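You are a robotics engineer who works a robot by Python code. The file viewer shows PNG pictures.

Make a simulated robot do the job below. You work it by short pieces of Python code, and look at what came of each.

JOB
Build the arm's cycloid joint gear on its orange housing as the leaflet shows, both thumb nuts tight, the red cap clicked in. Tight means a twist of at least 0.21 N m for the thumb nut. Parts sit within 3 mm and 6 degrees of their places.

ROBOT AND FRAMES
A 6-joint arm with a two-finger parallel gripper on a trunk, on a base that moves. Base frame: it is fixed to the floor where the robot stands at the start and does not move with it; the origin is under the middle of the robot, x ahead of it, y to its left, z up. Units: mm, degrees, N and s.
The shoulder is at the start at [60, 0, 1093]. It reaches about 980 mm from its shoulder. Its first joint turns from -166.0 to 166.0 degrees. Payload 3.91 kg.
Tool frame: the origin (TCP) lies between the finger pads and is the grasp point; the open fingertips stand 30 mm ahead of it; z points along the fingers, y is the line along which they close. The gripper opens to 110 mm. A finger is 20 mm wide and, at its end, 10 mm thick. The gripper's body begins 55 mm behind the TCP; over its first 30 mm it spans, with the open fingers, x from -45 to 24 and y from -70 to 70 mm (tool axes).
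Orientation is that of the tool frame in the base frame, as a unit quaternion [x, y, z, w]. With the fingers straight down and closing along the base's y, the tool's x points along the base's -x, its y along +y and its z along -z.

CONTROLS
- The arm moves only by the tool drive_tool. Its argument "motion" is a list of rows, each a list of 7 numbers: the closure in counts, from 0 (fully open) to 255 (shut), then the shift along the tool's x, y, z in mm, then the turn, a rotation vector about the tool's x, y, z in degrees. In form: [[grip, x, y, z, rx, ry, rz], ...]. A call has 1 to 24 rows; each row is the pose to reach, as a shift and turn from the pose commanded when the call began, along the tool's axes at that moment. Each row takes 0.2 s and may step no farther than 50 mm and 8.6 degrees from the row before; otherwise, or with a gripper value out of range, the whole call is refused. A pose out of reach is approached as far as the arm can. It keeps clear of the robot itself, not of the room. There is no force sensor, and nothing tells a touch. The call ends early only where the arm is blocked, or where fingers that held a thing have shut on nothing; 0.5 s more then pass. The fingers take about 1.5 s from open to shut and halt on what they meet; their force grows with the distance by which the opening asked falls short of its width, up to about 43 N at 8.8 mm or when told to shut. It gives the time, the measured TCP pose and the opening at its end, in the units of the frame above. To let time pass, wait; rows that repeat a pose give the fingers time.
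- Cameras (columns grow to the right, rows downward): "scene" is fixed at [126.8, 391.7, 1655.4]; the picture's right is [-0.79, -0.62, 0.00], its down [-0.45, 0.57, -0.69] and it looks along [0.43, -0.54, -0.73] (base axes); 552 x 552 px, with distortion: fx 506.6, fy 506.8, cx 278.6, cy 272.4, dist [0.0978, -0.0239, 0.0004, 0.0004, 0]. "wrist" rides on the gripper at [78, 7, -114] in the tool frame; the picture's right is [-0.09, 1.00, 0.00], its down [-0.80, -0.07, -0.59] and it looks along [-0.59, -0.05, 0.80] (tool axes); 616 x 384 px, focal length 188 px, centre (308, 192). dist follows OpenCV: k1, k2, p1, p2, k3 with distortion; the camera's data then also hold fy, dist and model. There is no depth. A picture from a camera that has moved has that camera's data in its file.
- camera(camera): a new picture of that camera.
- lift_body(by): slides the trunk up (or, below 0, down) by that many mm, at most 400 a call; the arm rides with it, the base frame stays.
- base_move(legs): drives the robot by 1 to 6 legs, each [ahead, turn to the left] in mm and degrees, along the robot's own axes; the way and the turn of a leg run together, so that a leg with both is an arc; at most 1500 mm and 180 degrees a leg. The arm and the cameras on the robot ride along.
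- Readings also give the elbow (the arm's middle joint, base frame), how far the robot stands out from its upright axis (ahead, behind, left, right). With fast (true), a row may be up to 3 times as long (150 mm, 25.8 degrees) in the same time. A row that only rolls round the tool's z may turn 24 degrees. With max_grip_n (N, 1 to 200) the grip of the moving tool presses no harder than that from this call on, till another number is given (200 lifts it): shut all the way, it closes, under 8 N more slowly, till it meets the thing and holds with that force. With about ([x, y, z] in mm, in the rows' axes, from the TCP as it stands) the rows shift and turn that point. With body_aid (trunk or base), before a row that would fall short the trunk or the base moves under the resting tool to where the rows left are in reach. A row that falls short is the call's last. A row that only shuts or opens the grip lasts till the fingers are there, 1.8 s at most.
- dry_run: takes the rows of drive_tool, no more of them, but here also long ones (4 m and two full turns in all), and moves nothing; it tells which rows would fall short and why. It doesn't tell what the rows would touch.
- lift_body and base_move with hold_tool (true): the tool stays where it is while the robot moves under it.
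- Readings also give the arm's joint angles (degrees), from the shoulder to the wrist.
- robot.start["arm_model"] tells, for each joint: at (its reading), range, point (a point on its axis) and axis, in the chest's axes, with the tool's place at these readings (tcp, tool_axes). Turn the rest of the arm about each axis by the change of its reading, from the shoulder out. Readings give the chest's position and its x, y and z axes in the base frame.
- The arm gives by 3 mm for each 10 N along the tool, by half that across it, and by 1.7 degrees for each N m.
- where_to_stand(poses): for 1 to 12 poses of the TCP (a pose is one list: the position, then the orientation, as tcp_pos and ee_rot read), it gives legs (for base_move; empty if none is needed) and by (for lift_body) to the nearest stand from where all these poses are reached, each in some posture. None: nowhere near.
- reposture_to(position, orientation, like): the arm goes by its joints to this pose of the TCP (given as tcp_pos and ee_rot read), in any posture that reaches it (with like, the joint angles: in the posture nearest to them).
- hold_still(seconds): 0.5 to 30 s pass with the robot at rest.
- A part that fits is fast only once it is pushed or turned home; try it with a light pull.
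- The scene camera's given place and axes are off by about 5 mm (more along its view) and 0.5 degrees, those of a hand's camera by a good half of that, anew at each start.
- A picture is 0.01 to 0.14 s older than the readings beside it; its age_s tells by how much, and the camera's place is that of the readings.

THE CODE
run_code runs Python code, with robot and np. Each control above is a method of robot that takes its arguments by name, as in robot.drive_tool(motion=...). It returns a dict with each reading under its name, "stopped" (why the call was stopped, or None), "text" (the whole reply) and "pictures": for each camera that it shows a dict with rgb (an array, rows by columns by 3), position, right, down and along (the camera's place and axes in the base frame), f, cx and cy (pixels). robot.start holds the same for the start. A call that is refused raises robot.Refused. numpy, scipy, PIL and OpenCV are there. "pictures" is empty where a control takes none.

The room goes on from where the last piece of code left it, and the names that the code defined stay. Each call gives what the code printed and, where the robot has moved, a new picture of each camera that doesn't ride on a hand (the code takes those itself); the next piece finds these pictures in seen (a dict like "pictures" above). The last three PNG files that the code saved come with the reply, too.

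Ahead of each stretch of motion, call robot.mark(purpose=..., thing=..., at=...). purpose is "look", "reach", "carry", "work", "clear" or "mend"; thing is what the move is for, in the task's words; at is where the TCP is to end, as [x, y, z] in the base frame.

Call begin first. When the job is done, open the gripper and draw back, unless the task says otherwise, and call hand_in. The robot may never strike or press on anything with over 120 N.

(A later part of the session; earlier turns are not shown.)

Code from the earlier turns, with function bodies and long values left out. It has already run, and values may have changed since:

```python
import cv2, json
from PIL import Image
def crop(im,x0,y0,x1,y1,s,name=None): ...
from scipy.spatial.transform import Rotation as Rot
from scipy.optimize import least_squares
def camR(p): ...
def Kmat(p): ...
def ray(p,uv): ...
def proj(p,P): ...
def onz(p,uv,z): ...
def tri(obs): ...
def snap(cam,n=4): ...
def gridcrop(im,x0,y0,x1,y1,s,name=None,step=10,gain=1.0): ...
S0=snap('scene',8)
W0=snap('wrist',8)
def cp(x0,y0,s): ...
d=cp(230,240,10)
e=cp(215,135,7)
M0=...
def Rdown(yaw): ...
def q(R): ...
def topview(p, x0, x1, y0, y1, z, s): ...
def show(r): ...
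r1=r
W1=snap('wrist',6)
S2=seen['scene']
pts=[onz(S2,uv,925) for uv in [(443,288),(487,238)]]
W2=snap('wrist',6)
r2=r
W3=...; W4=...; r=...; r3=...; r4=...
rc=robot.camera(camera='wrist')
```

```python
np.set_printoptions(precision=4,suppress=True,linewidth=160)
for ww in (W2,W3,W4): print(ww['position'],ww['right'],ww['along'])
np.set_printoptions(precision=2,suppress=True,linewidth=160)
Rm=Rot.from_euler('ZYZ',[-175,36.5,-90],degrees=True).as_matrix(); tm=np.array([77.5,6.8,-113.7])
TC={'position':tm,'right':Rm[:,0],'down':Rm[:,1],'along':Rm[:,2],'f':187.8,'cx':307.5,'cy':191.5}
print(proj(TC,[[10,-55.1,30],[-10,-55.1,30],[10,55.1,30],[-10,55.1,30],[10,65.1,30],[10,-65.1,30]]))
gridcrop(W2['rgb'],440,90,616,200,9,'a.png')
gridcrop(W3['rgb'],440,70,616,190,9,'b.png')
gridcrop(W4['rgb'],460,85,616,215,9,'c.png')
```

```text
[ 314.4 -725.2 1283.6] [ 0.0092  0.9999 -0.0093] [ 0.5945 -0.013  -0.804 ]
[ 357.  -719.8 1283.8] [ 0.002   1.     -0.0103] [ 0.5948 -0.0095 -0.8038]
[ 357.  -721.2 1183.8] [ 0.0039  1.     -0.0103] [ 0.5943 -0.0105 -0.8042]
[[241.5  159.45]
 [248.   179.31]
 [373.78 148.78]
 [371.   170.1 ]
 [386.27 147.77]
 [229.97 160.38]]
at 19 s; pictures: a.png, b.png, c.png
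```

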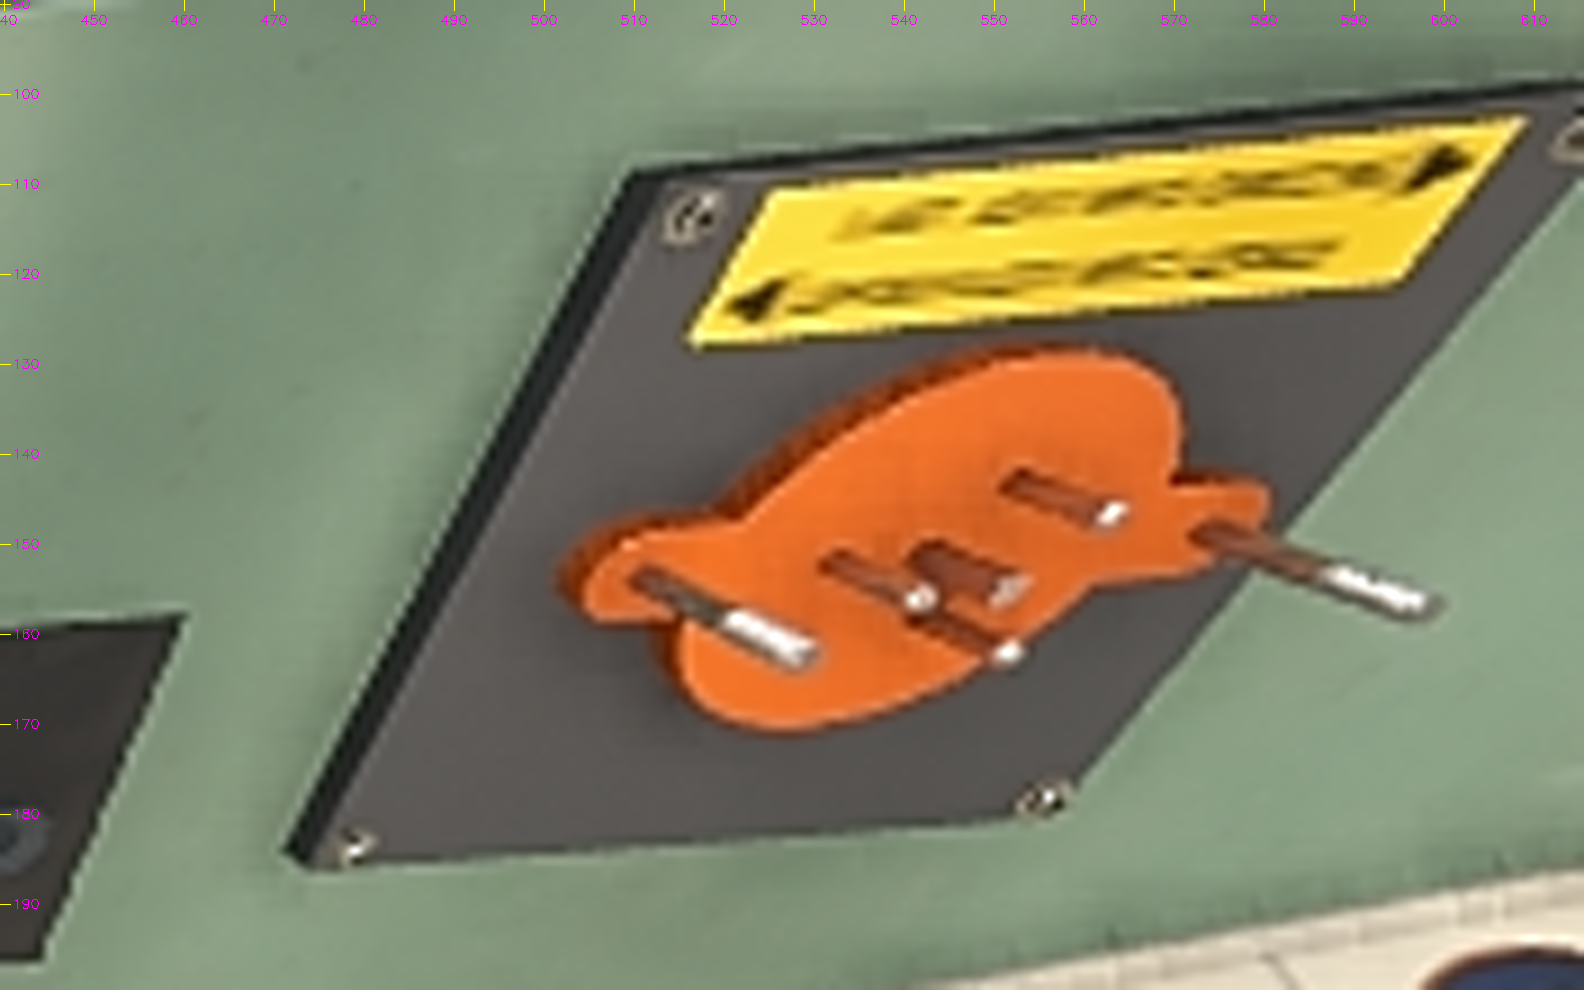

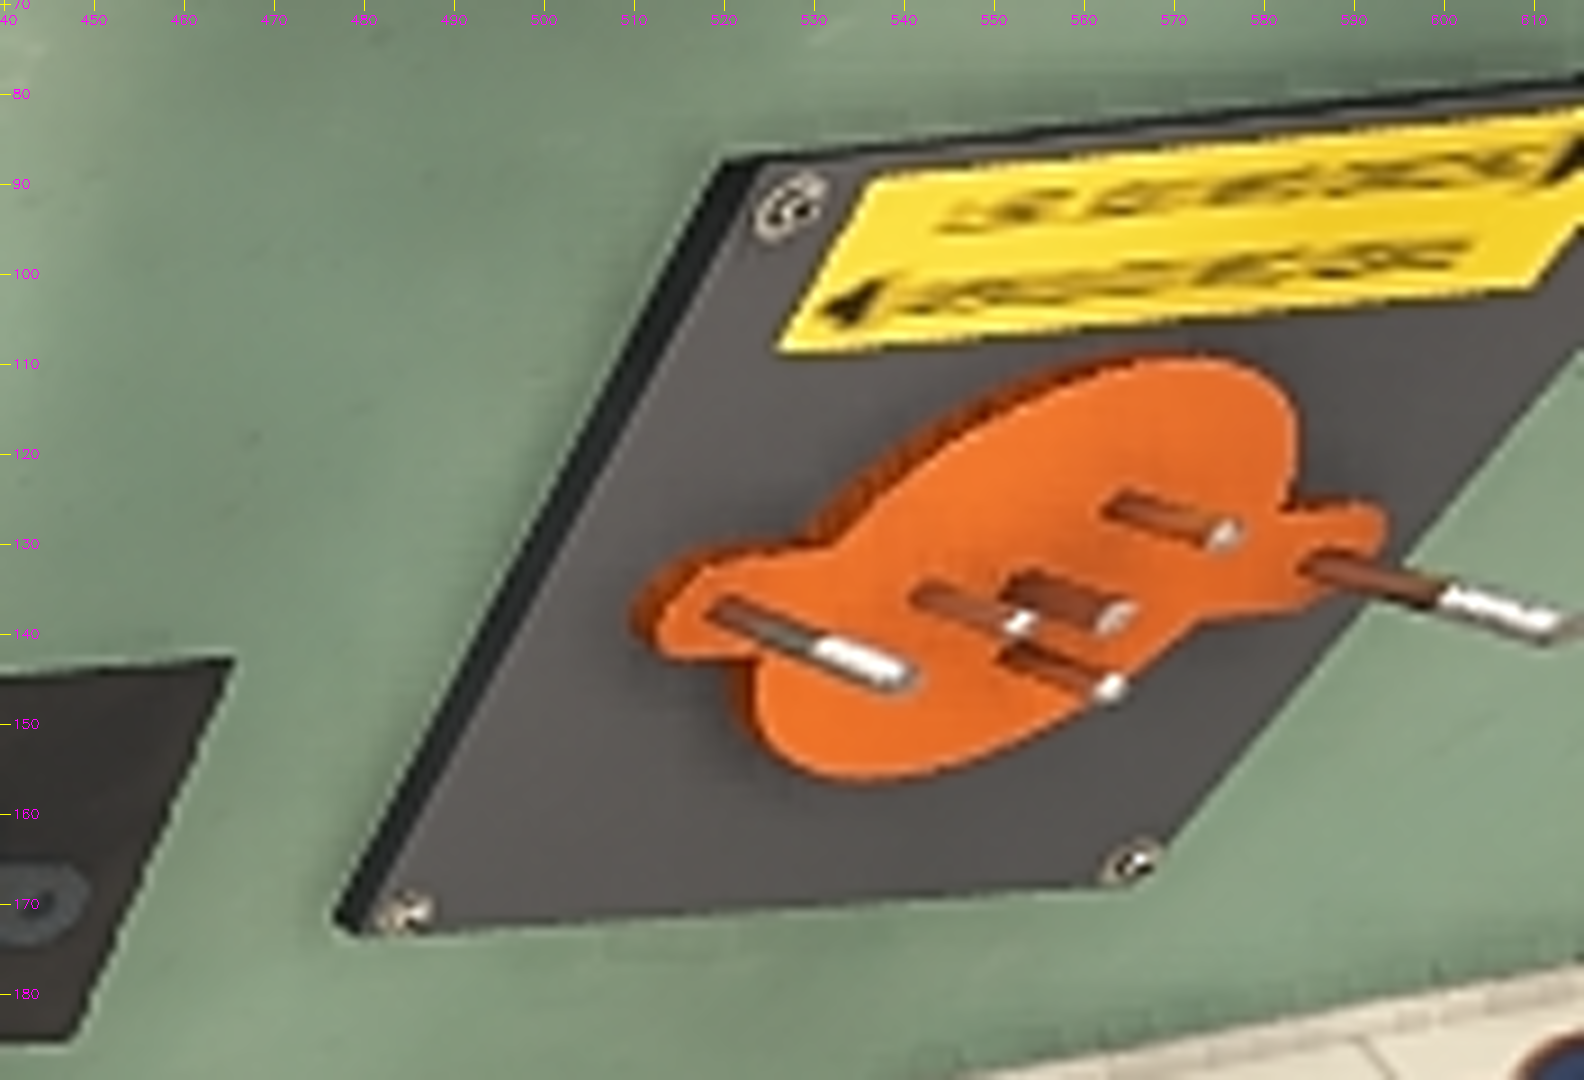

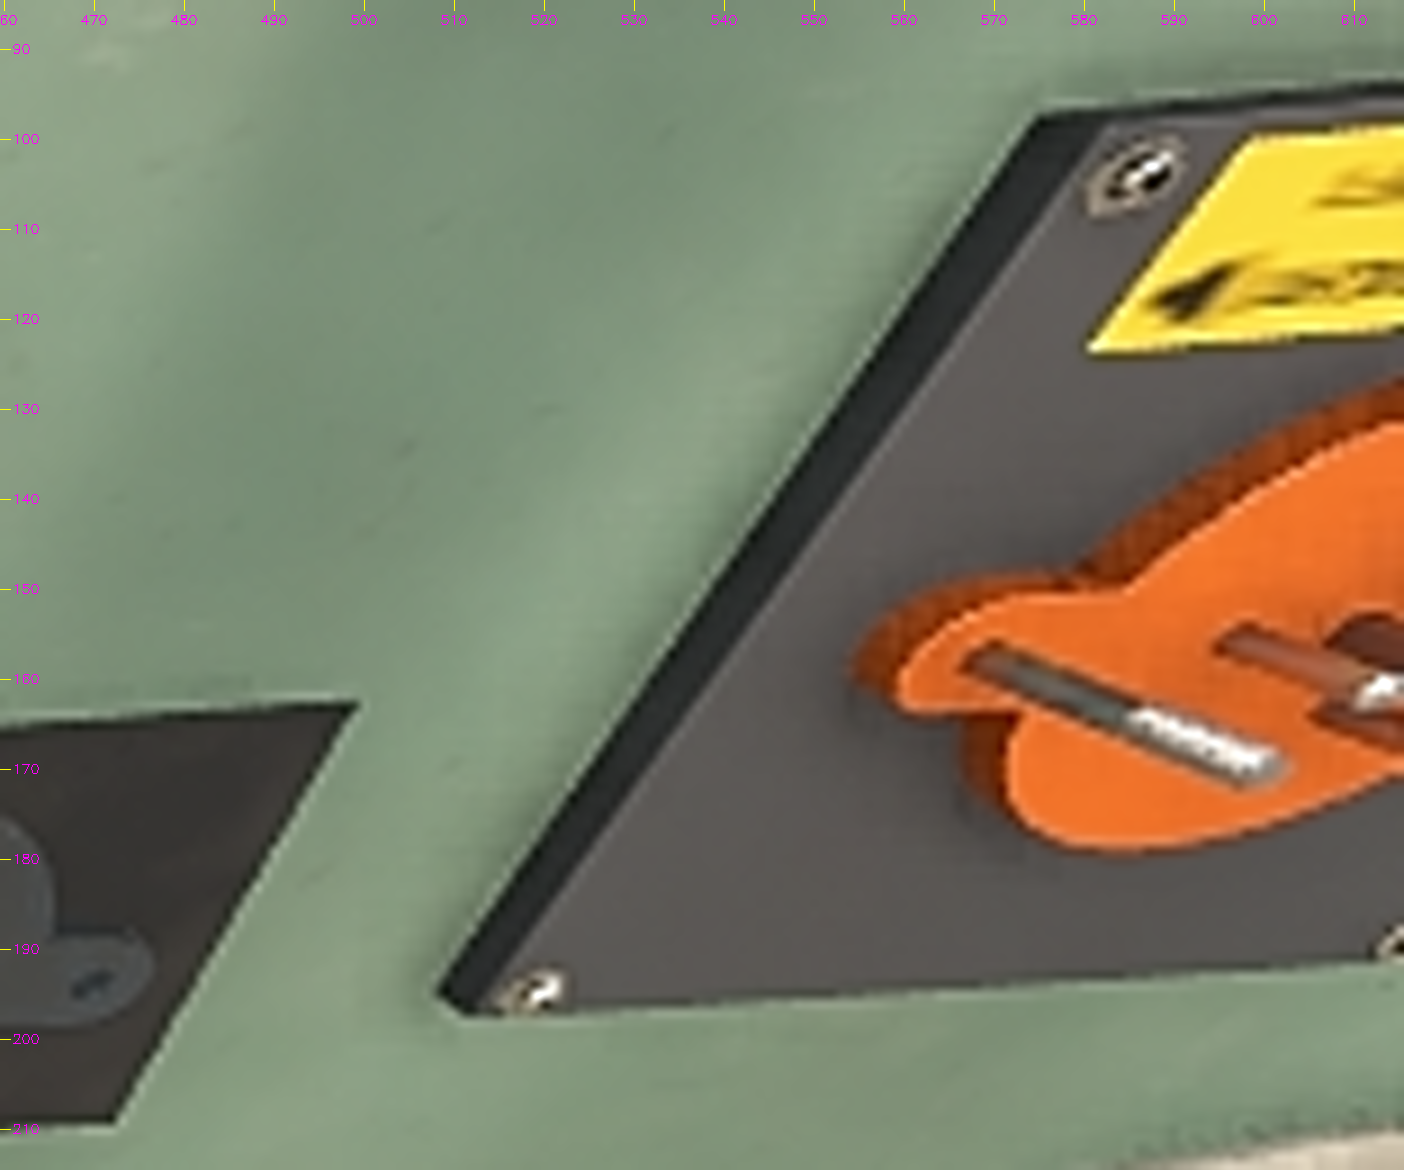

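```python
w2=cp(440,90,9);w3=cp(440,70,9);w4=cp(460,85,9);f4=cp(190,120,7);F=cp(0,0,2.5)
PICS={'S':S0,'W0':W0,'W1':W1,'W2':W2,'W3':W3,'W4':W4}
OBS=[]
for k,(s_,w_) in M0.items():
    if k in('lab4',): OBS.append((k,'S',s_)); continue
    OBS+= [(k,'S',s_),(k,'W0',w_)]
def add(pic,fn,**kw):
    for k,v in kw.items(): OBS.append((k,pic,fn(*v)))
add('S',d,studL=(618,585),hsFR=(661,97),hsFL=(152,658),studRb=(955,318),studLb=(615,742))
add('S',e,greyC=(1427,295),goldC=(283,617),covC=(874,515),mat3=(559,661),mat4=(836,368))
add('W2',w2,lab1=(767,189),lab2=(687,350),lab3=(1531,115),lab4=(1401,281),pinC=(1008,590),pinR=(920,599),pinN=(1112,514),pinF=(1008,654),studR=(804,656),studL=(1424,606),hsR=(697,216),hsFR=(355,848),hsFL=(1047,802),mat2=(188,612),mat3=(42,962),studRb=(645,578),studLb=(1207,533))
add('W3',w3,lab1=(868,178),lab2=(774,353),lab4=(1534,288),pinC=(1116,616),pinR=(1019,623),pinN=(1224,534),pinF=(1110,687),studR=(900,676),studL=(1555,626),hsR=(794,207),hsFR=(409,914),hsFL=(1135,863),mat2=(236,657),mat3=(76,1040),studRb=(722,609),studLb=(1318,564))
add('W4',w4,lab1=(1250,136),lab2=(1085,355),studR=(1262,768),hsR=(1143,178),hsFR=(536,993),mat2=(361,701),mat3=(116,1123),studRb=(985,657))
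add('W4',f4,greyC=(979,275))
add('W3',F,greyC=(815.5,349),covC=(1051,432),tabcorner=(690,211))
add('W2',F,greyC=(819.5,390),tabcorner=(699,268),mat4=(946,502))
add('W4',F,covC=(1107,493),tabcorner=(666,235))
add('W1',F,lab1=(1286,373),lab2=(1307,393),lab3=(1502,204),lab4=(1523,229),mat2=(1254,475),mat3=(1316,513),covC=(1217,560),goldC=(1398,519),pinR=(1447,380),pinC=(1480,359),pinN=(1486,340),pinF=(1505,361),studR=(1413,432))
FING=[([10,-55.1,30],(243.8,161.3)),([-10,-55.1,30],(249.9,179.6)),([10,55.1,30],(375.8,150.2)),([-10,55.1,30],(372.8,170.7))]
CAL=np.zeros(12)
def corr(p,cal=None):
    cal=CAL if cal is None else cal
    c=cal[6:] if 'dist' in p else cal[:6]
    R=camR(p); U,_,Vt=np.linalg.svd(R); R=U@Vt
    o=dict(p); o['position']=p['position']+R@c[:3]
    R=R@Rot.from_rotvec(c[3:],degrees=True).as_matrix()
    o['right'],o['down'],o['along']=R.T
    if 'dist' not in p: o['cx']=307.5;o['cy']=191.5
    return o
def nudge(p,dp):
    o=dict(p); o['position']=p['position']+dp[:3]
    R=Rot.from_rotvec(dp[3:],degrees=True).as_matrix()@camR(p); o['right'],o['down'],o['along']=R.T
    return o
def BA(same_z):
    names=sorted({o[0] for o in OBS if sum(1 for x in OBS if x[0]==o[0])>1})
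    X0=np.array([tri([(corr(PICS[p]),uv) for k,p,uv in OBS if k==n])[0] for n in names])
    wp=[k for k in PICS if k!='S']
    by={p:([names.index(k) for k,pp,uv in OBS if pp==p and k in names],np.array([uv for k,pp,uv in OBS if pp==p and k in names])) for p in PICS}
    def res(x,full=False):
        cal=x[:12]; dp=x[12:12+6*len(wp)].reshape(-1,6); X=x[12+6*len(wp):].reshape(-1,3)
        out=[];dbg={}
        for p,(ii,uv) in by.items():
            if not ii: continue
            c=corr(PICS[p],cal)
            if p!='S': c=nudge(c,dp[wp.index(p)])
            e_=proj(c,X[ii])-uv; dbg[p]=np.sqrt((e_**2).mean()); out.append(e_.ravel()/0.25)
        out.append(((proj(corr(TC,cal),[f[0] for f in FING])-[f[1] for f in FING])/[0.3,0.6]).ravel())
        out.append(cal/np.array([2,2,2,.25,.25,.25,4,4,6,.4,.4,.4]))
        out.append((dp/np.array([.5,.5,.3,.05,.05,.08])).ravel())
        for g in same_z:
            z=X[[names.index(k) for k in g],2]; out.append((z-z.mean())/0.2)
        return dbg if full else np.concatenate(out)
    s=least_squares(res,np.r_[CAL,np.zeros(6*len(wp)),X0.ravel()],loss='soft_l1',f_scale=2)
    sd=np.sqrt(np.diag(np.linalg.inv(s.jac.T@s.jac)))
    print('cal',s.x[:12],'\nsd',sd[:12]); print(res(s.x,True)); print(s.x[12:12+6*len(wp)].reshape(-1,6))
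    return s.x[:12],dict(zip(names,s.x[12+6*len(wp):].reshape(-1,3)))
SZ=[['mat1','mat2','mat3','mat4','tabcorner'],['lab1','lab2','lab3','lab4'],['pinR','pinN','pinF'],['studR','studL'],['studRb','studLb','pinCb'],['hsR','hsL','hsFR','hsFL'],['rol1','rol2','rol3'],['rs1','rs2','rs3']]
CAL,PT=BA(SZ)
for k,v in PT.items(): print(k,v)
```

```text
cal [-1.24 -1.66 -0.45 -0.3  -0.16  0.09 -2.77  1.25 15.59 -0.09  0.03  0.02] 
sd [0.24 0.41 0.39 0.1  0.07 0.08 2.21 2.3  2.73 0.12 0.11 0.1 ]
{'S': np.float64(0.19944618357971286), 'W0': np.float64(0.3345640186746221), 'W1': np.float64(0.3994016960549094), 'W2': np.float64(0.20365758515557456), 'W3': np.float64(0.18271368507349775), 'W4': np.float64(0.13786529877822878)}
[[-0.13  0.59  0.14  0.03 -0.01 -0.01]
 [ 0.15 -0.43  0.07 -0.02 -0.04 -0.05]
 [ 0.16  0.02 -0.16 -0.04  0.01  0.03]
 [ 0.1  -0.55  0.06 -0.02  0.01 -0.03]
 [-0.35  0.37 -0.09  0.02  0.    0.05]]
covC [ 603.31 -442.2   868.47]
goldC [ 737.99 -289.83  853.97]
greyC [ 521.41 -684.64  855.03]
hsFL [588.79 -81.19 859.8 ]
hsFR [ 604.93 -272.59  859.83]
hsL [407.73 -97.28 859.87]
hsR [ 424.21 -288.19  859.97]
lab1 [ 418.44 -273.31  858.23]
lab2 [ 455.15 -270.12  858.42]
lab3 [ 404.15 -112.82  858.18]
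lab4 [ 440.9  -109.73  858.29]
mat1 [ 549.48 -535.65  847.18]
mat2 [ 533.27 -347.5   847.13]
mat3 [ 657.12 -336.65  847.17]
mat4 [ 672.58 -525.3   847.15]
nutA [439.03 106.4  860.29]
pinC [ 506.33 -183.59  889.34]
pinCb [ 506.52 -184.59  867.4 ]
pinF [ 523.6  -172.22  890.22]
pinN [ 486.75 -175.02  890.12]
pinR [ 507.73 -205.95  890.14]
rol1 [414.88 228.64 875.73]
rol2 [459.76 232.59 875.72]
rol3 [504.62 236.52 875.68]
rs1 [400.97 206.41 853.54]
rs2 [397.61 247.97 853.5 ]
rs3 [522.43 216.9  853.55]
studL [ 499.96 -117.19  912.83]
studLb [ 500.74 -116.32  867.43]
studR [ 511.84 -252.33  912.84]
studRb [ 512.67 -251.38  867.41]
tabcorner [ 409.   -792.94  847.05]
at 19 s; pictures: none, as the robot has not moved
```

```python
def toolpose(p):
    R=camR(p); U,_,Vt=np.linalg.svd(R); R=U@Vt@Rm.T
    return p['position']-R@tm,R
def yawof(R): return np.degrees(np.arctan2(-R[1,0],-R[0,0]))
def tiltof(R): return np.degrees(R[:2,2])
CMD={}
CMD['p'],CMD['R']=toolpose(W4); CMD['g']=0
def cnt(op): return float(np.clip(round(255*(1-op/110.)),0,255))
def sstep(t): t=np.clip(t,0,1); return t*t*(3-2*t)
def torows(poses):
    p0,R0=CMD['p'],CMD['R']
    return [[float(g)]+[float(v) for v in R0.T@(np.array(p)-p0)]+[float(v) for v in Rot.from_matrix(R0.T@R).as_rotvec(degrees=True)] for p,R,g in poses]
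HIST=[]
def drive(poses,name=None,**kw):
    r=None
    for i in range(0,len(poses),24):
        ch=poses[i:i+24]
        r=robot.drive_tool(motion=torows(ch),**kw)
        CMD['p'],CMD['R'],CMD['g']=np.array(ch[-1][0],float),ch[-1][1],ch[-1][2]
        if r['stopped']: break
    w=snap('wrist',5); s=snap('scene',4); p,R=toolpose(w)
    if r['stopped']:
        print('STOPPED',r['stopped'])
        if 'measured' in r['stopped']: CMD['p'],CMD['R']=p.copy(),R.copy()
    h=dict(name=name,r={k:v for k,v in r.items() if k!='pictures'},w=w,s=s,p=p,R=R,cp=CMD['p'].copy(),cR=CMD['R'].copy()); HIST.append(h)
    if name: HN[name]=h
    print(name,'t',r['time'],'tool',p,'yaw %.2f'%yawof(R),'tilt',tiltof(R),'| minus cmd',p-CMD['p'],Rot.from_matrix(R@CMD['R'].T).as_rotvec(degrees=True),'| read',np.array(r['tcp_pos'])-p,'open',r['opening'],'J',r['joint angles'],'chest z',r['chest position'][2])
    return h
HN={}
def path(E,Re,g=None,up=0,down=0,v=42,w=8.0,rot=(0.0,1.0),gr=(0.0,1.0),nmin=2,via=None):
    S,Rs,g0=CMD['p'],CMD['R'],CMD['g']; g=g0 if g is None else g; E=np.array(E,float)
    t=np.linspace(0,1,600); Z=np.array([0,0,1.])
    C=[S]+([S+up*Z*.6,S+up*Z] if up else [])+([np.array(x,float) for x in via] if via is not None else [])+([E+down*Z,E+down*Z*.6] if down else [])+[E]
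    from math import comb
    n=len(C)-1; P=sum(comb(n,i)*((1-t)**(n-i)*t**i)[:,None]*C[i] for i in range(n+1))
    rv=Rot.from_matrix(Re@Rs.T).as_rotvec(degrees=True)
    a=np.clip((t-rot[0])/(rot[1]-rot[0]),0,1)
    if rot!=(0.0,1.0): a=sstep(a)
    cost=np.maximum(np.linalg.norm(np.diff(P,axis=0),axis=1)/v,np.diff(a)*np.linalg.norm(rv)/w)+1e-9
    c=np.r_[0,np.cumsum(cost)]
    N=max(nmin,int(np.ceil(c[-1]+1.45)))
    wts=np.ones(N)
    wts[0]=.55; wts[-1]=.3
    if N>2: wts[-2]=.7
    u=np.cumsum(wts)/wts.sum()*c[-1]; tt=np.interp(u,c,t)
    out=[]
    for x in tt:
        out.append((np.array([np.interp(x,t,P[:,k]) for k in range(3)]),Rot.from_rotvec(rv*np.interp(x,t,a),degrees=True).as_matrix()@Rs,round(g0+(g-g0)*np.clip((x-gr[0])/(gr[1]-gr[0]),0,1))))
    return out
cB=tri([(corr(S0),e(1310,453)),(corr(W3),F(926,337)),(corr(W2),F(923.5,378))]); print(cB)
cA=tri([(corr(S0),e(1037,247)),(corr(W3),F(858,462)),(corr(W4),f4(1116,621))]); print(cA)
print(onz(corr(S0),e(1297,446),857),onz(corr(W3),F(929,343),857))
robot.mark(purpose='reach',thing='first cam',at=[float(cB[0][0]),float(cB[0][1]),879])
h=drive(path([cB[0][0]+2,cB[0][1],915],Rdown(5),cnt(44),down=40,gr=(0,.7)),'c1_hover')
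crop(h['w']['rgb'],0,0,616,384,2.5,'w.png')
gridcrop(h['w']['rgb'],260,110,360,190,14,'a.png')
```

```text
(array([ 511.25, -581.93,  851.5 ]), [array([0.06, 0.07]), array([-0.18, -0.1 ]), array([0.16, 0.19])])
(array([ 653.28, -629.88,  850.37]), [array([-0.1, -0.1]), array([-0.2 , -0.15]), array([0.23, 0.03])])
[ 514.35 -576.03  857.  ] [ 515.15 -579.38  857.  ]
c1_hover t 21.3 tool [ 512.31 -580.38  913.97] yaw 5.37 tilt [-0.09 -0.03] | minus cmd [-0.94  1.55 -1.03] [-0.03  0.09  0.37] | read [-0.91 -1.02  1.13] open 43.8 J [35.0, 8.0, 0.0, 132.9, -0.1, 39.1, -36.6] chest z 992.7
at 21 s; pictures: scene, w.png, a.png
```

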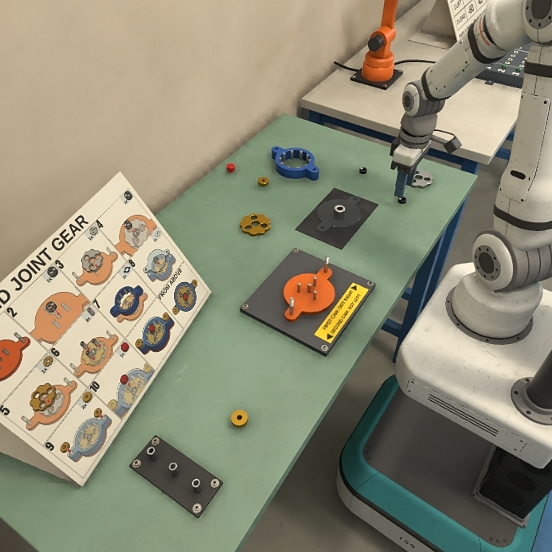

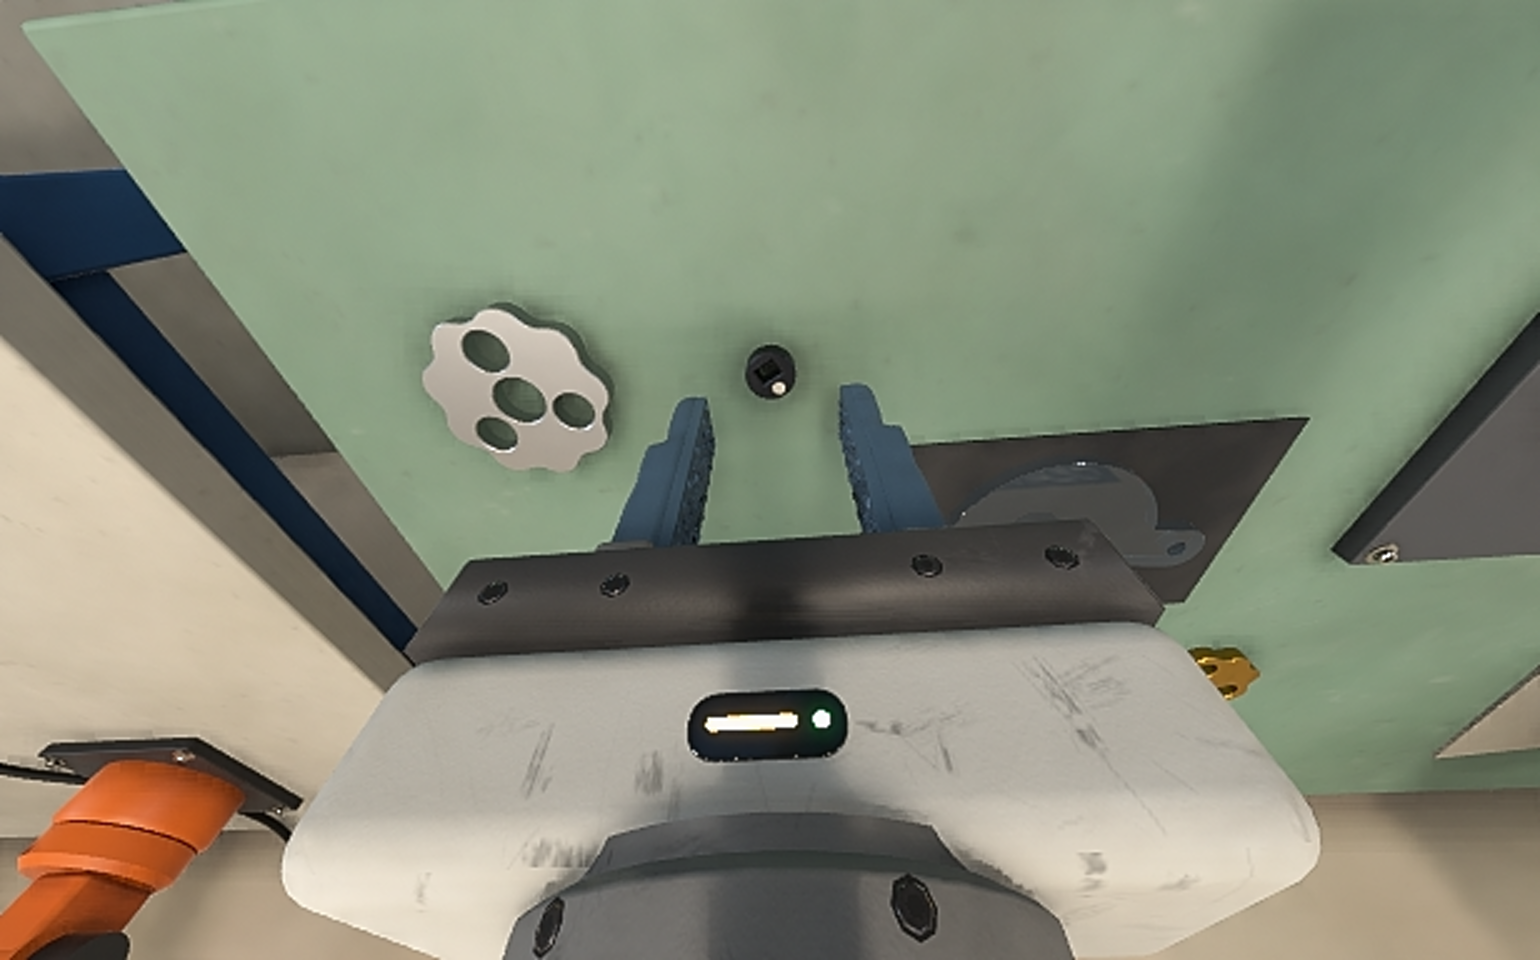

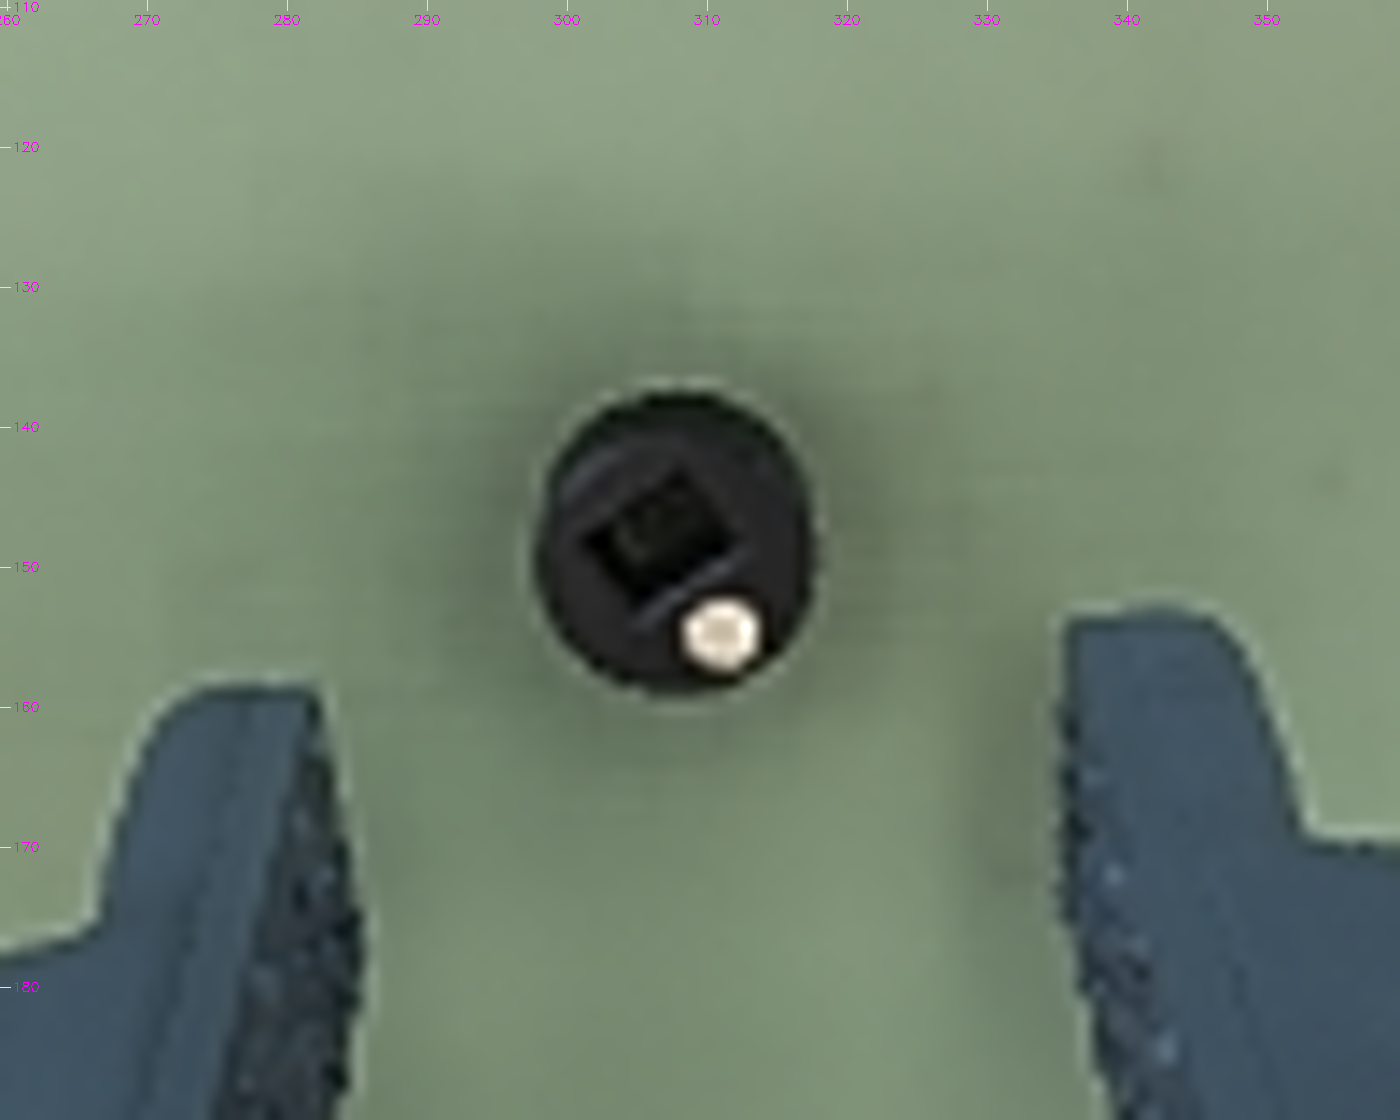

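```python
W5=h['w']; PICS['W5']=W5
def tv(p,c,z,half=20,s=25,name=None,gam=1.0,step=5):
    o=topview(p,c[0]-half,c[0]+half,c[1]-half,c[1]+half,z,s)
    o=np.ascontiguousarray((255*(o/255.)**gam).astype(np.uint8))
    for x in np.arange(np.ceil((c[0]-half)/step)*step,c[0]+half,step):
        Y=int((c[0]+half-x)*s); cv2.line(o,(0,Y),(10,Y),(255,255,0),1); cv2.putText(o,'%d'%x,(12,Y+4),0,.45,(255,0,255),1)
    for y in np.arange(np.ceil((c[1]-half)/step)*step,c[1]+half,step):
        X=int((c[1]+half-y)*s); cv2.line(o,(X,0),(X,10),(255,255,0),1); cv2.putText(o,'%d'%y,(X-20,24),0,.45,(255,0,255),1)
    if name: Image.fromarray(o).save(name)
    return o
tv(corr(W5),(511,-582),855,15,35,'a.png',gam=.5)
gridcrop(W5['rgb'],160,110,260,200,12,'b.png')
gridcrop(W5['rgb'],440,150,616,290,8,'c.png')
```

```text
at 21 s; pictures: a.png, b.png, c.png
```

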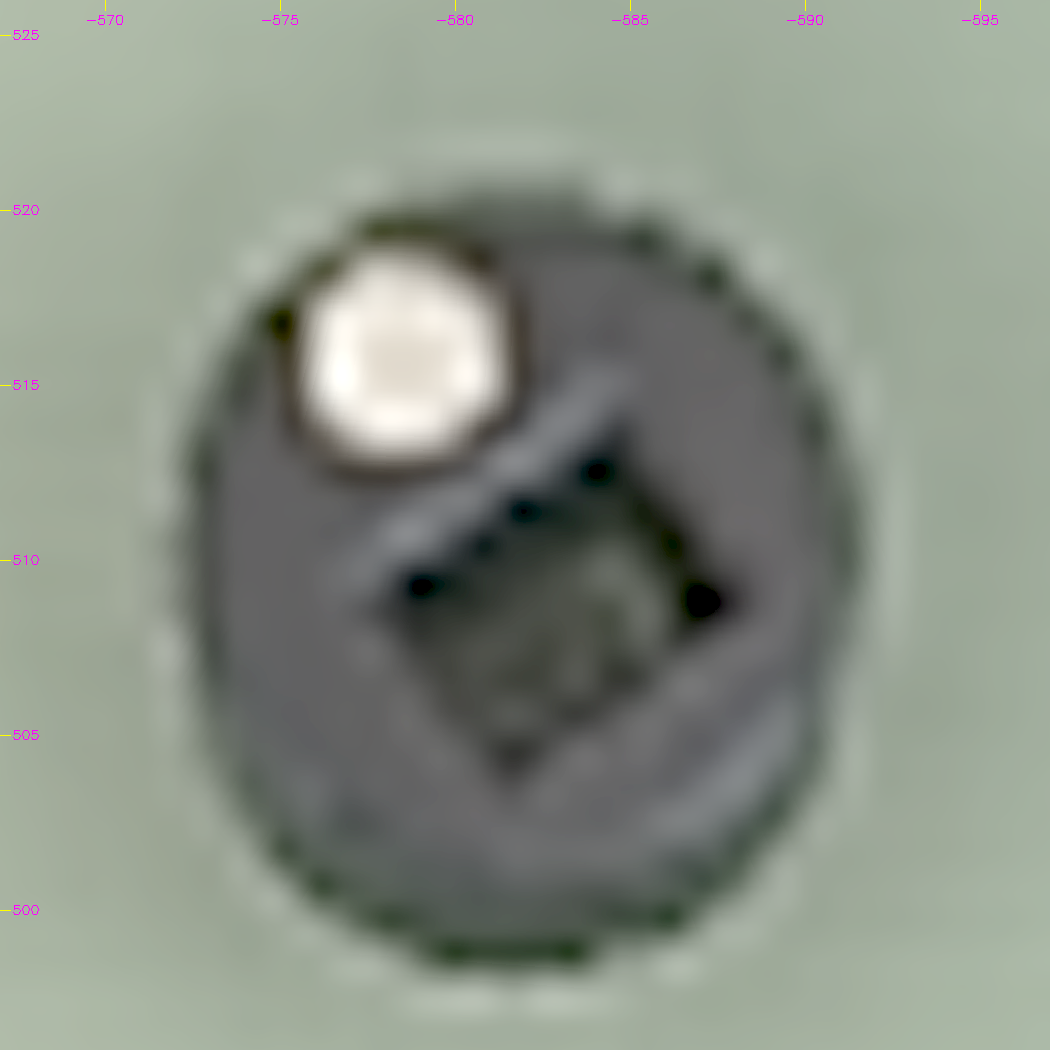

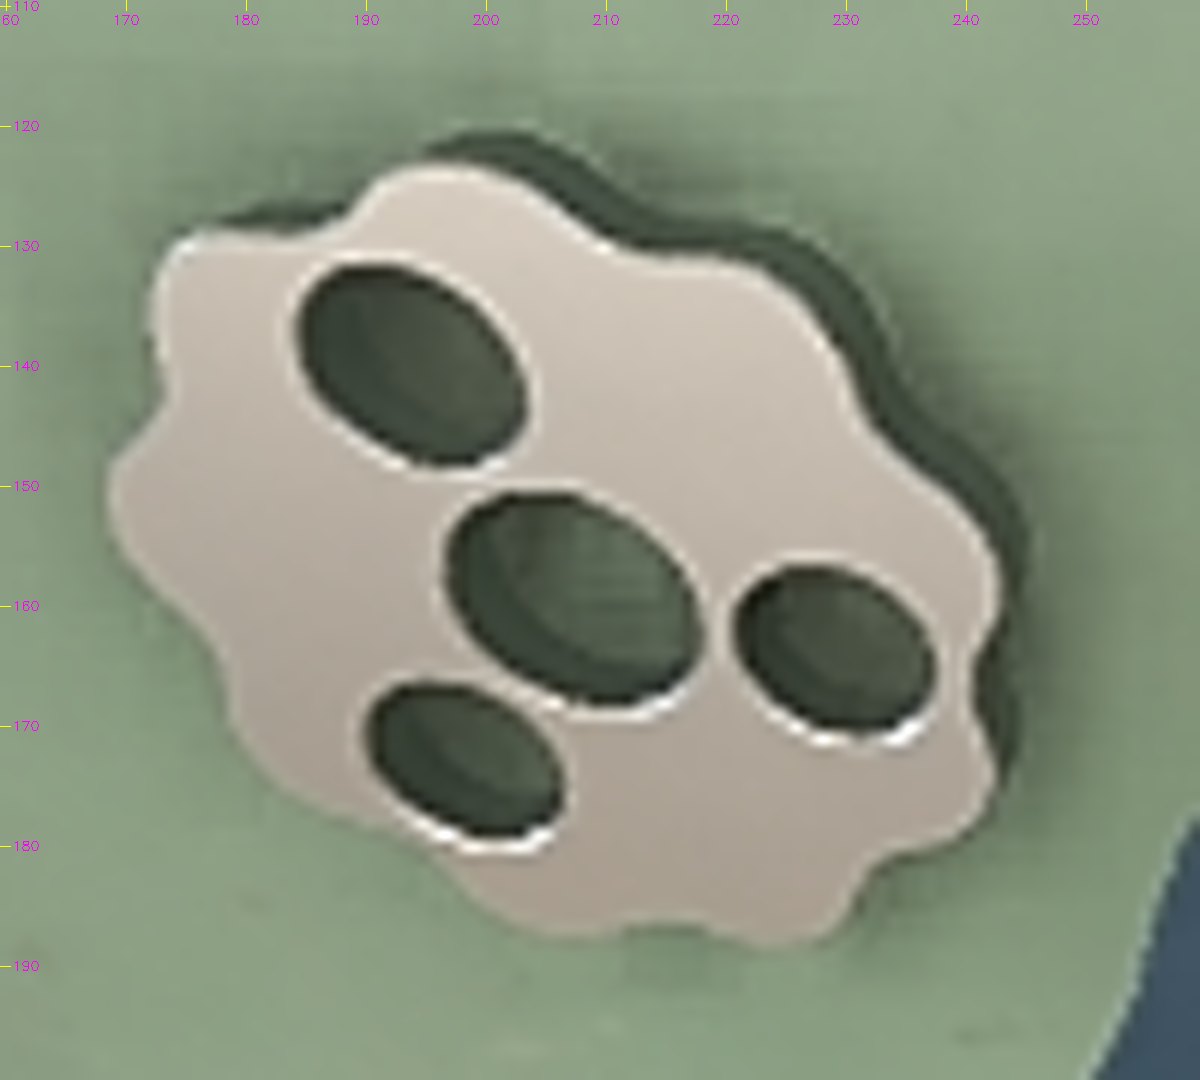

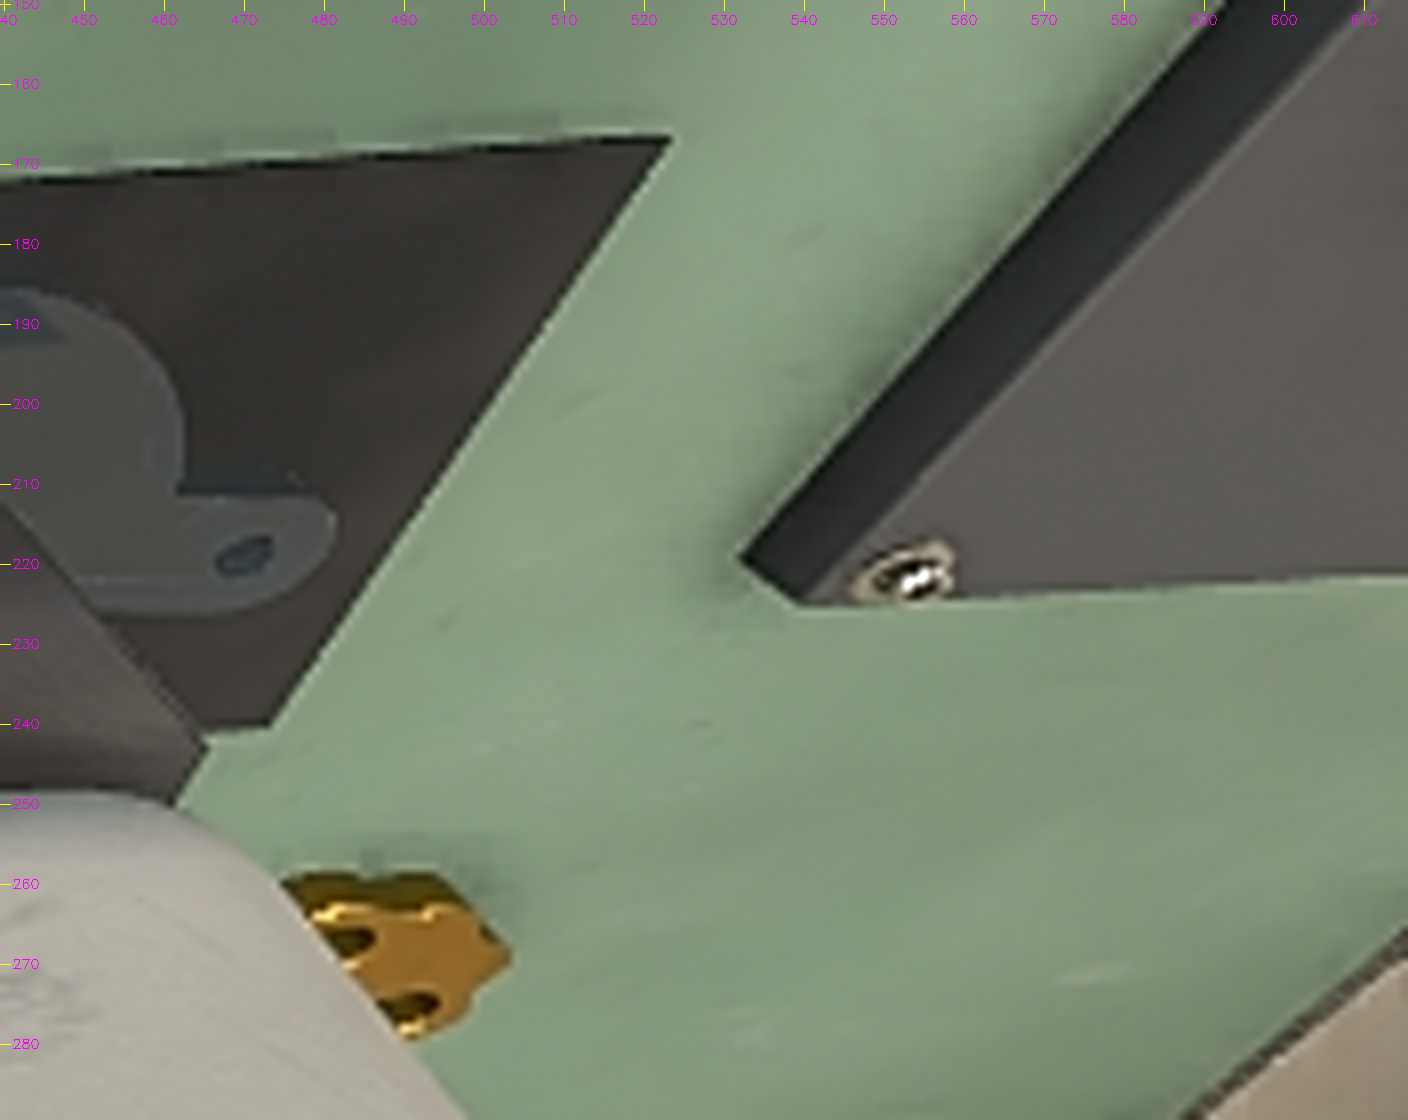

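```python
g5=cp(160,110,12); m5=cp(440,150,8)
add('W5',g5,greyC=(576,602),gH1=(414,368),gH2=(835,651),gH3=(466,762))
add('W4',f4,gH1=(961,206.5),gH2=(1054,290),gH3=(924,326))
add('S',e,gH1=(1485,309),gH2=(1385,320),gH3=(1406,261))
add('W5',m5,mat2=(677,134),mat3=(271,729),hsFR=(912,577))
add('W5',F,tabcorner=(22,27))
add('W5',cp(260,110,14),dotB=(721,633)); add('S',e,dotB=(1297,446))
FING+=[([10,-21.9,30],cp(260,110,14)(320,683)),([10,21.9,30],cp(260,110,14)(1064,617))]
CAL,PT=BA(SZ+[['greyC','gH1','gH2','gH3','goldC']])
for k in ['mat2','greyC','gH1','gH2','gH3','dotB','pinC','lab1','pinCb']: print(k,PT[k])
from scipy.ndimage import map_coordinates
def samp(im,uv):
    if im.ndim==2: return map_coordinates(im,[uv[...,1],uv[...,0]],order=3,mode='nearest')
    return np.stack([samp(im[...,k],uv) for k in range(im.shape[2])],-1)
def lum(p): return p['rgb']@np.array([.299,.587,.114])
def circ(c,r,z,a):
    a=np.radians(a); return np.c_[c[0]+r*np.cos(a),c[1]+r*np.sin(a),np.full(len(a),z)]
def findedges(p,P,P2,rng=2.0,pol=0,im=None,minG=3):
    # P2: points slightly along the outward normal; returns edge px, normal, strength. pol=+1: brighter outward
    im=lum(p) if im is None else im
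    uv=proj(p,P); t=proj(p,P2[0])-uv; t/=np.linalg.norm(t,axis=1)[:,None]; n=np.c_[t[:,1],-t[:,0]]
    n*=np.sign(((proj(p,P2[1])-uv)*n).sum(1))[:,None]
    s=np.arange(-rng-.6,rng+.61,.1)
    pr=np.mean([samp(im,uv[:,None]+s[None,:,None]*n[:,None]+k*t[:,None]) for k in(-.5,0,.5)],0)
    g=pr[:,10:]-pr[:,:-10]; sg=s[5:-5]
    g=np.abs(g) if pol==0 else g*pol
    i=g.argmax(1); ok=(i>0)&(i<len(sg)-1); i=np.clip(i,1,len(sg)-2); k=np.arange(len(i))
    a_,b_,c_=g[k,i-1],g[k,i],g[k,i+1]; off=sg[i]+.1*.5*(a_-c_)/(a_-2*b_+c_-1e-9)
    return uv+off[:,None]*n,n,ok&(b_>minG)
def Carc(c,r,z,a0=0,a1=360,pol=0,n=None,**kw):
    a=np.linspace(a0,a1,n or 48,endpoint=False); a+= (a[1]-a[0])/2
    return dict(P=circ(c,r,z,a),T=circ(c,r,z,a+.5),O=circ(c,r+.1,z,a),pol=pol,**kw)
def Cline(A,B,out,pol=0,n=10,**kw):
    A=np.array(A,float);B=np.array(B,float);t=np.linspace(0,1,n)[:,None];P=A+t*(B-A)
    return dict(P=P,T=P+.01*(B-A),O=P+.1*np.array(out),pol=pol,**kw)
def efit(model,x0,rngs=(2.5,1.5,1.0),prior=None,draw=None,s=14,verbose=True):
    # model(x)-> list of (pic, curve)
    x=np.array(x0,float)
    for rng in rngs:
        E=[]
        for p,cv in model(x):
            e_,n,ok=findedges(p,cv['P'],(cv['T'],cv['O']),rng,cv['pol'],cv.get('im'),cv.get('minG',3))
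            if 'mask' in cv: ok&=cv['mask'](proj(p,cv['P']))
            E.append((e_,n,ok))
        def res(x):
            o=[((proj(p,cv['P'])-e_)*n).sum(1)[ok]*cv.get('w',1) for (p,cv),(e_,n,ok) in zip(model(x),E)]
            if prior is not None: o.append((x-np.array(x0))/np.array(prior)*.3)
            return np.concatenate(o)
        so=least_squares(res,x,loss='cauchy',f_scale=.25,x_scale=1.,diff_step=None); x=so.x
    rr=res(x); sd=np.sqrt(np.diag(np.linalg.pinv(so.jac.T@so.jac)))*1.48*np.median(np.abs(rr))
    if verbose: print('fit',x,'sd',sd,'n',len(rr),'med %.3f'%np.median(np.abs(rr)))
    if draw:
        M=model(x); pics=[]
        for p,cv in M:
            if not any(p is k for k in pics): pics.append(p)
        outs=[]
        for p in pics:
            U=np.vstack([proj(p,cv['P']) for pp,cv in M if pp is p]); x0_,y0_=np.maximum(U.min(0).astype(int)-6,0); x1_,y1_=U.max(0).astype(int)+8
            sc=max(2,int(800/max(x1_-x0_,y1_-y0_)))
            o=crop(255*(p['rgb']/255)**.7,x0_,y0_,x1_,y1_,sc).copy()
            for (pp,cv),(e_,n,ok) in zip(M,E):
                if pp is not p: continue
                for u in proj(p,cv['P']): cv2.circle(o,(int((u[0]-x0_+.5)*sc),int((u[1]-y0_+.5)*sc)),2,(255,0,0),-1)
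                for u in e_[ok]: cv2.circle(o,(int((u[0]-x0_+.5)*sc),int((u[1]-y0_+.5)*sc)),1,(0,255,255),-1)
            outs.append(o)
        Hh=max(o.shape[0] for o in outs)
        Image.fromarray(np.hstack([np.pad(o,((0,Hh-o.shape[0]),(0,4),(0,0))) for o in outs])).save(draw)
    return x
def u(a): return np.array([np.cos(np.radians(a)),np.sin(np.radians(a))])
def azim(p,c): return np.degrees(np.arctan2(c[1]-p['position'][1],c[0]-p['position'][0]))
ZT=PT['mat2'][2]-0.3
def cam_model(ps,zb):
    def m(x):
        c=x[:2];a=x[2];R,hh,rd,r=x[3:7];o=[]
        for p in ps:
            az=azim(p,c)
            o+=[(p,Carc(c,R-.3,zb+hh,az-80,az+80,1,30,mask=lambda uv,p=p:np.linalg.norm(uv-proj(p,np.r_[c+rd*u(a),zb+hh]),axis=1)>5)),(p,Carc(c,R-.3,zb,az+100,az+260,1,30)),(p,Carc(c+rd*u(a),r,zb+hh,0,360,-1,24))]
        return o
    return m
x=efit(cam_model([corr(W5)],ZT),[511,-582,35,9.7,8,6.1,2.8],draw='a.png')
```

```text
cal [-1.19 -1.65 -0.31 -0.22 -0.2   0.09 -3.56  2.79 15.68 -0.05  0.07  0.02] 
sd [0.21 0.32 0.37 0.07 0.06 0.07 2.07 2.26 2.53 0.12 0.1  0.1 ]
{'S': np.float64(0.1801788454262277), 'W0': np.float64(0.3461748132432816), 'W1': np.float64(0.4049478014829636), 'W2': np.float64(0.21061557031066397), 'W3': np.float64(0.19585975594672014), 'W4': np.float64(0.14531832741242337), 'W5': np.float64(0.10343916706913708)}
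[[-0.02  0.82  0.05  0.06 -0.01  0.01]
 [ 0.06 -0.48  0.06 -0.03 -0.06 -0.02]
 [ 0.24  0.   -0.12 -0.03  0.    0.05]
 [ 0.24 -0.54  0.07 -0.02  0.   -0.  ]
 [-0.32  0.2  -0.12  0.02  0.    0.08]
 [-0.26  0.06  0.09 -0.05  0.03 -0.19]]
mat2 [ 532.88 -347.1   846.02]
greyC [ 521.36 -684.87  853.8 ]
gH1 [ 500.78 -691.2   853.78]
gH2 [ 526.06 -663.85  853.73]
gH3 [ 537.24 -699.71  853.79]
dotB [ 515.54 -579.04  853.96]
pinC [ 506.16 -183.26  888.42]
lab1 [ 418.16 -273.01  857.35]
pinCb [ 506.32 -184.26  866.45]
fit [ 511.16 -581.84   33.28   10.16    8.04    5.95    2.57] sd [0.04 0.01 0.26 0.03 0.16 0.04 0.01] n 74 med 0.037
at 21 s; pictures: a.png
```

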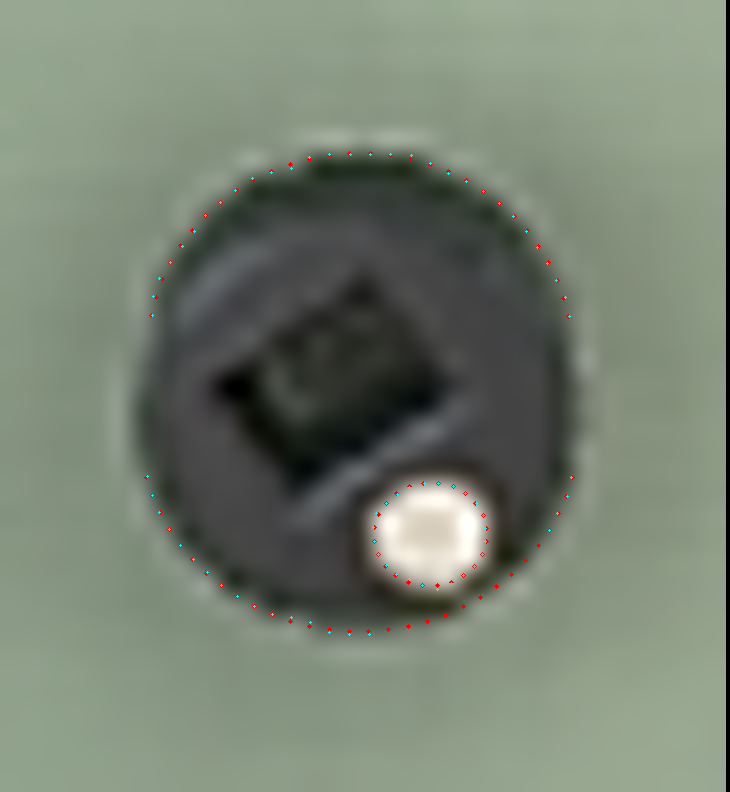

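```python
import time
def snap(cam,n=4):
    for k in range(8):
        a_=robot.camera(camera='wrist')['pictures']['wrist']; time.sleep(.15 if k==0 else .25)
        b_=robot.camera(camera='wrist')['pictures']['wrist']
        if np.abs(a_['position']-b_['position']).max()<.01 and np.abs(a_['right']-b_['right']).max()<1e-5: break
    ps=[robot.camera(camera=cam)['pictures'][cam] for i in range(n)]
    p=dict(ps[-1]); p['rgb']=np.mean([q_['rgb'].astype(float) for q_ in ps],0); p['k']=k
    return p
W5b=snap('wrist',5); print(W5b['k'],W5b['position'],W5['position'],W5b['right']-W5['right'],np.abs(W5b['rgb']-W5['rgb']).mean())
x=efit(cam_model([corr(W5b)],ZT),[511,-582,35,9.7,8,6.1,2.8])
print(toolpose(W5b)[0],yawof(toolpose(W5b)[1]))
print(cv2.phaseCorrelate(lum(W5)[110:200,160:260],lum(W5b)[110:200,160:260]))
```

```text
0 [ 434.7 -580.8 1027.8] [ 434.7 -580.8 1027.8] [0. 0. 0.] 3.3088113275613273
fit [ 511.15 -581.85   33.32   10.16    8.06    5.94    2.57] sd [0.04 0.01 0.27 0.03 0.16 0.04 0.01] n 74 med 0.039
[ 512.31 -580.38  913.97] 5.3679255139192135
((-0.0036260331801827306, -0.0006210325876452316), 1.001080607215876)
at 21 s; pictures: none, as the robot has not moved
```

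```python
def sync(h=None):
    h=h or HIST[-1]; CMD['p'],CMD['R']=h['p'].copy(),h['R'].copy()
def mark(purpose,thing,at): robot.mark(purpose=purpose,thing=thing,at=[float(round(v,1)) for v in at])
def grip(op): return [(CMD['p'].copy(),CMD['R'],cnt(op))]
sync()
c1=x[:2].copy(); E=np.r_[c1+3.5*u(34),ZT+32]
mark('reach','first cam',E)
h=drive(path(E,Rdown(34),cnt(32),down=12,v=15,rot=(0,.8)),'c1_at')
x=efit(cam_model([corr(h['w'])],ZT),x,draw='a.png')
gridcrop(h['w']['rgb'],260,130,360,220,12,'b.png')
crop(h['s']['rgb'],370,160,440,220,14,'c.png')
```

```text
c1_at t 22.8 tool [ 513.19 -579.79  878.5 ] yaw 33.84 tilt [ 0.47 -0.1 ] | minus cmd [-0.86  0.1   0.78] [-0.1  -0.47 -0.16] | read [0.01 0.19 1.4 ] open 31.6 J [34.9, 12.5, 0.0, 134.7, 0.5, 32.4, -65.6] chest z 992.9
fit [ 510.28 -581.06   35.26   10.23    7.56    6.24    2.54] sd [0.07 0.06 0.42 0.07 0.27 0.09 0.02] n 76 med 0.072
at 23 s; pictures: scene, a.png, b.png, c.png
```

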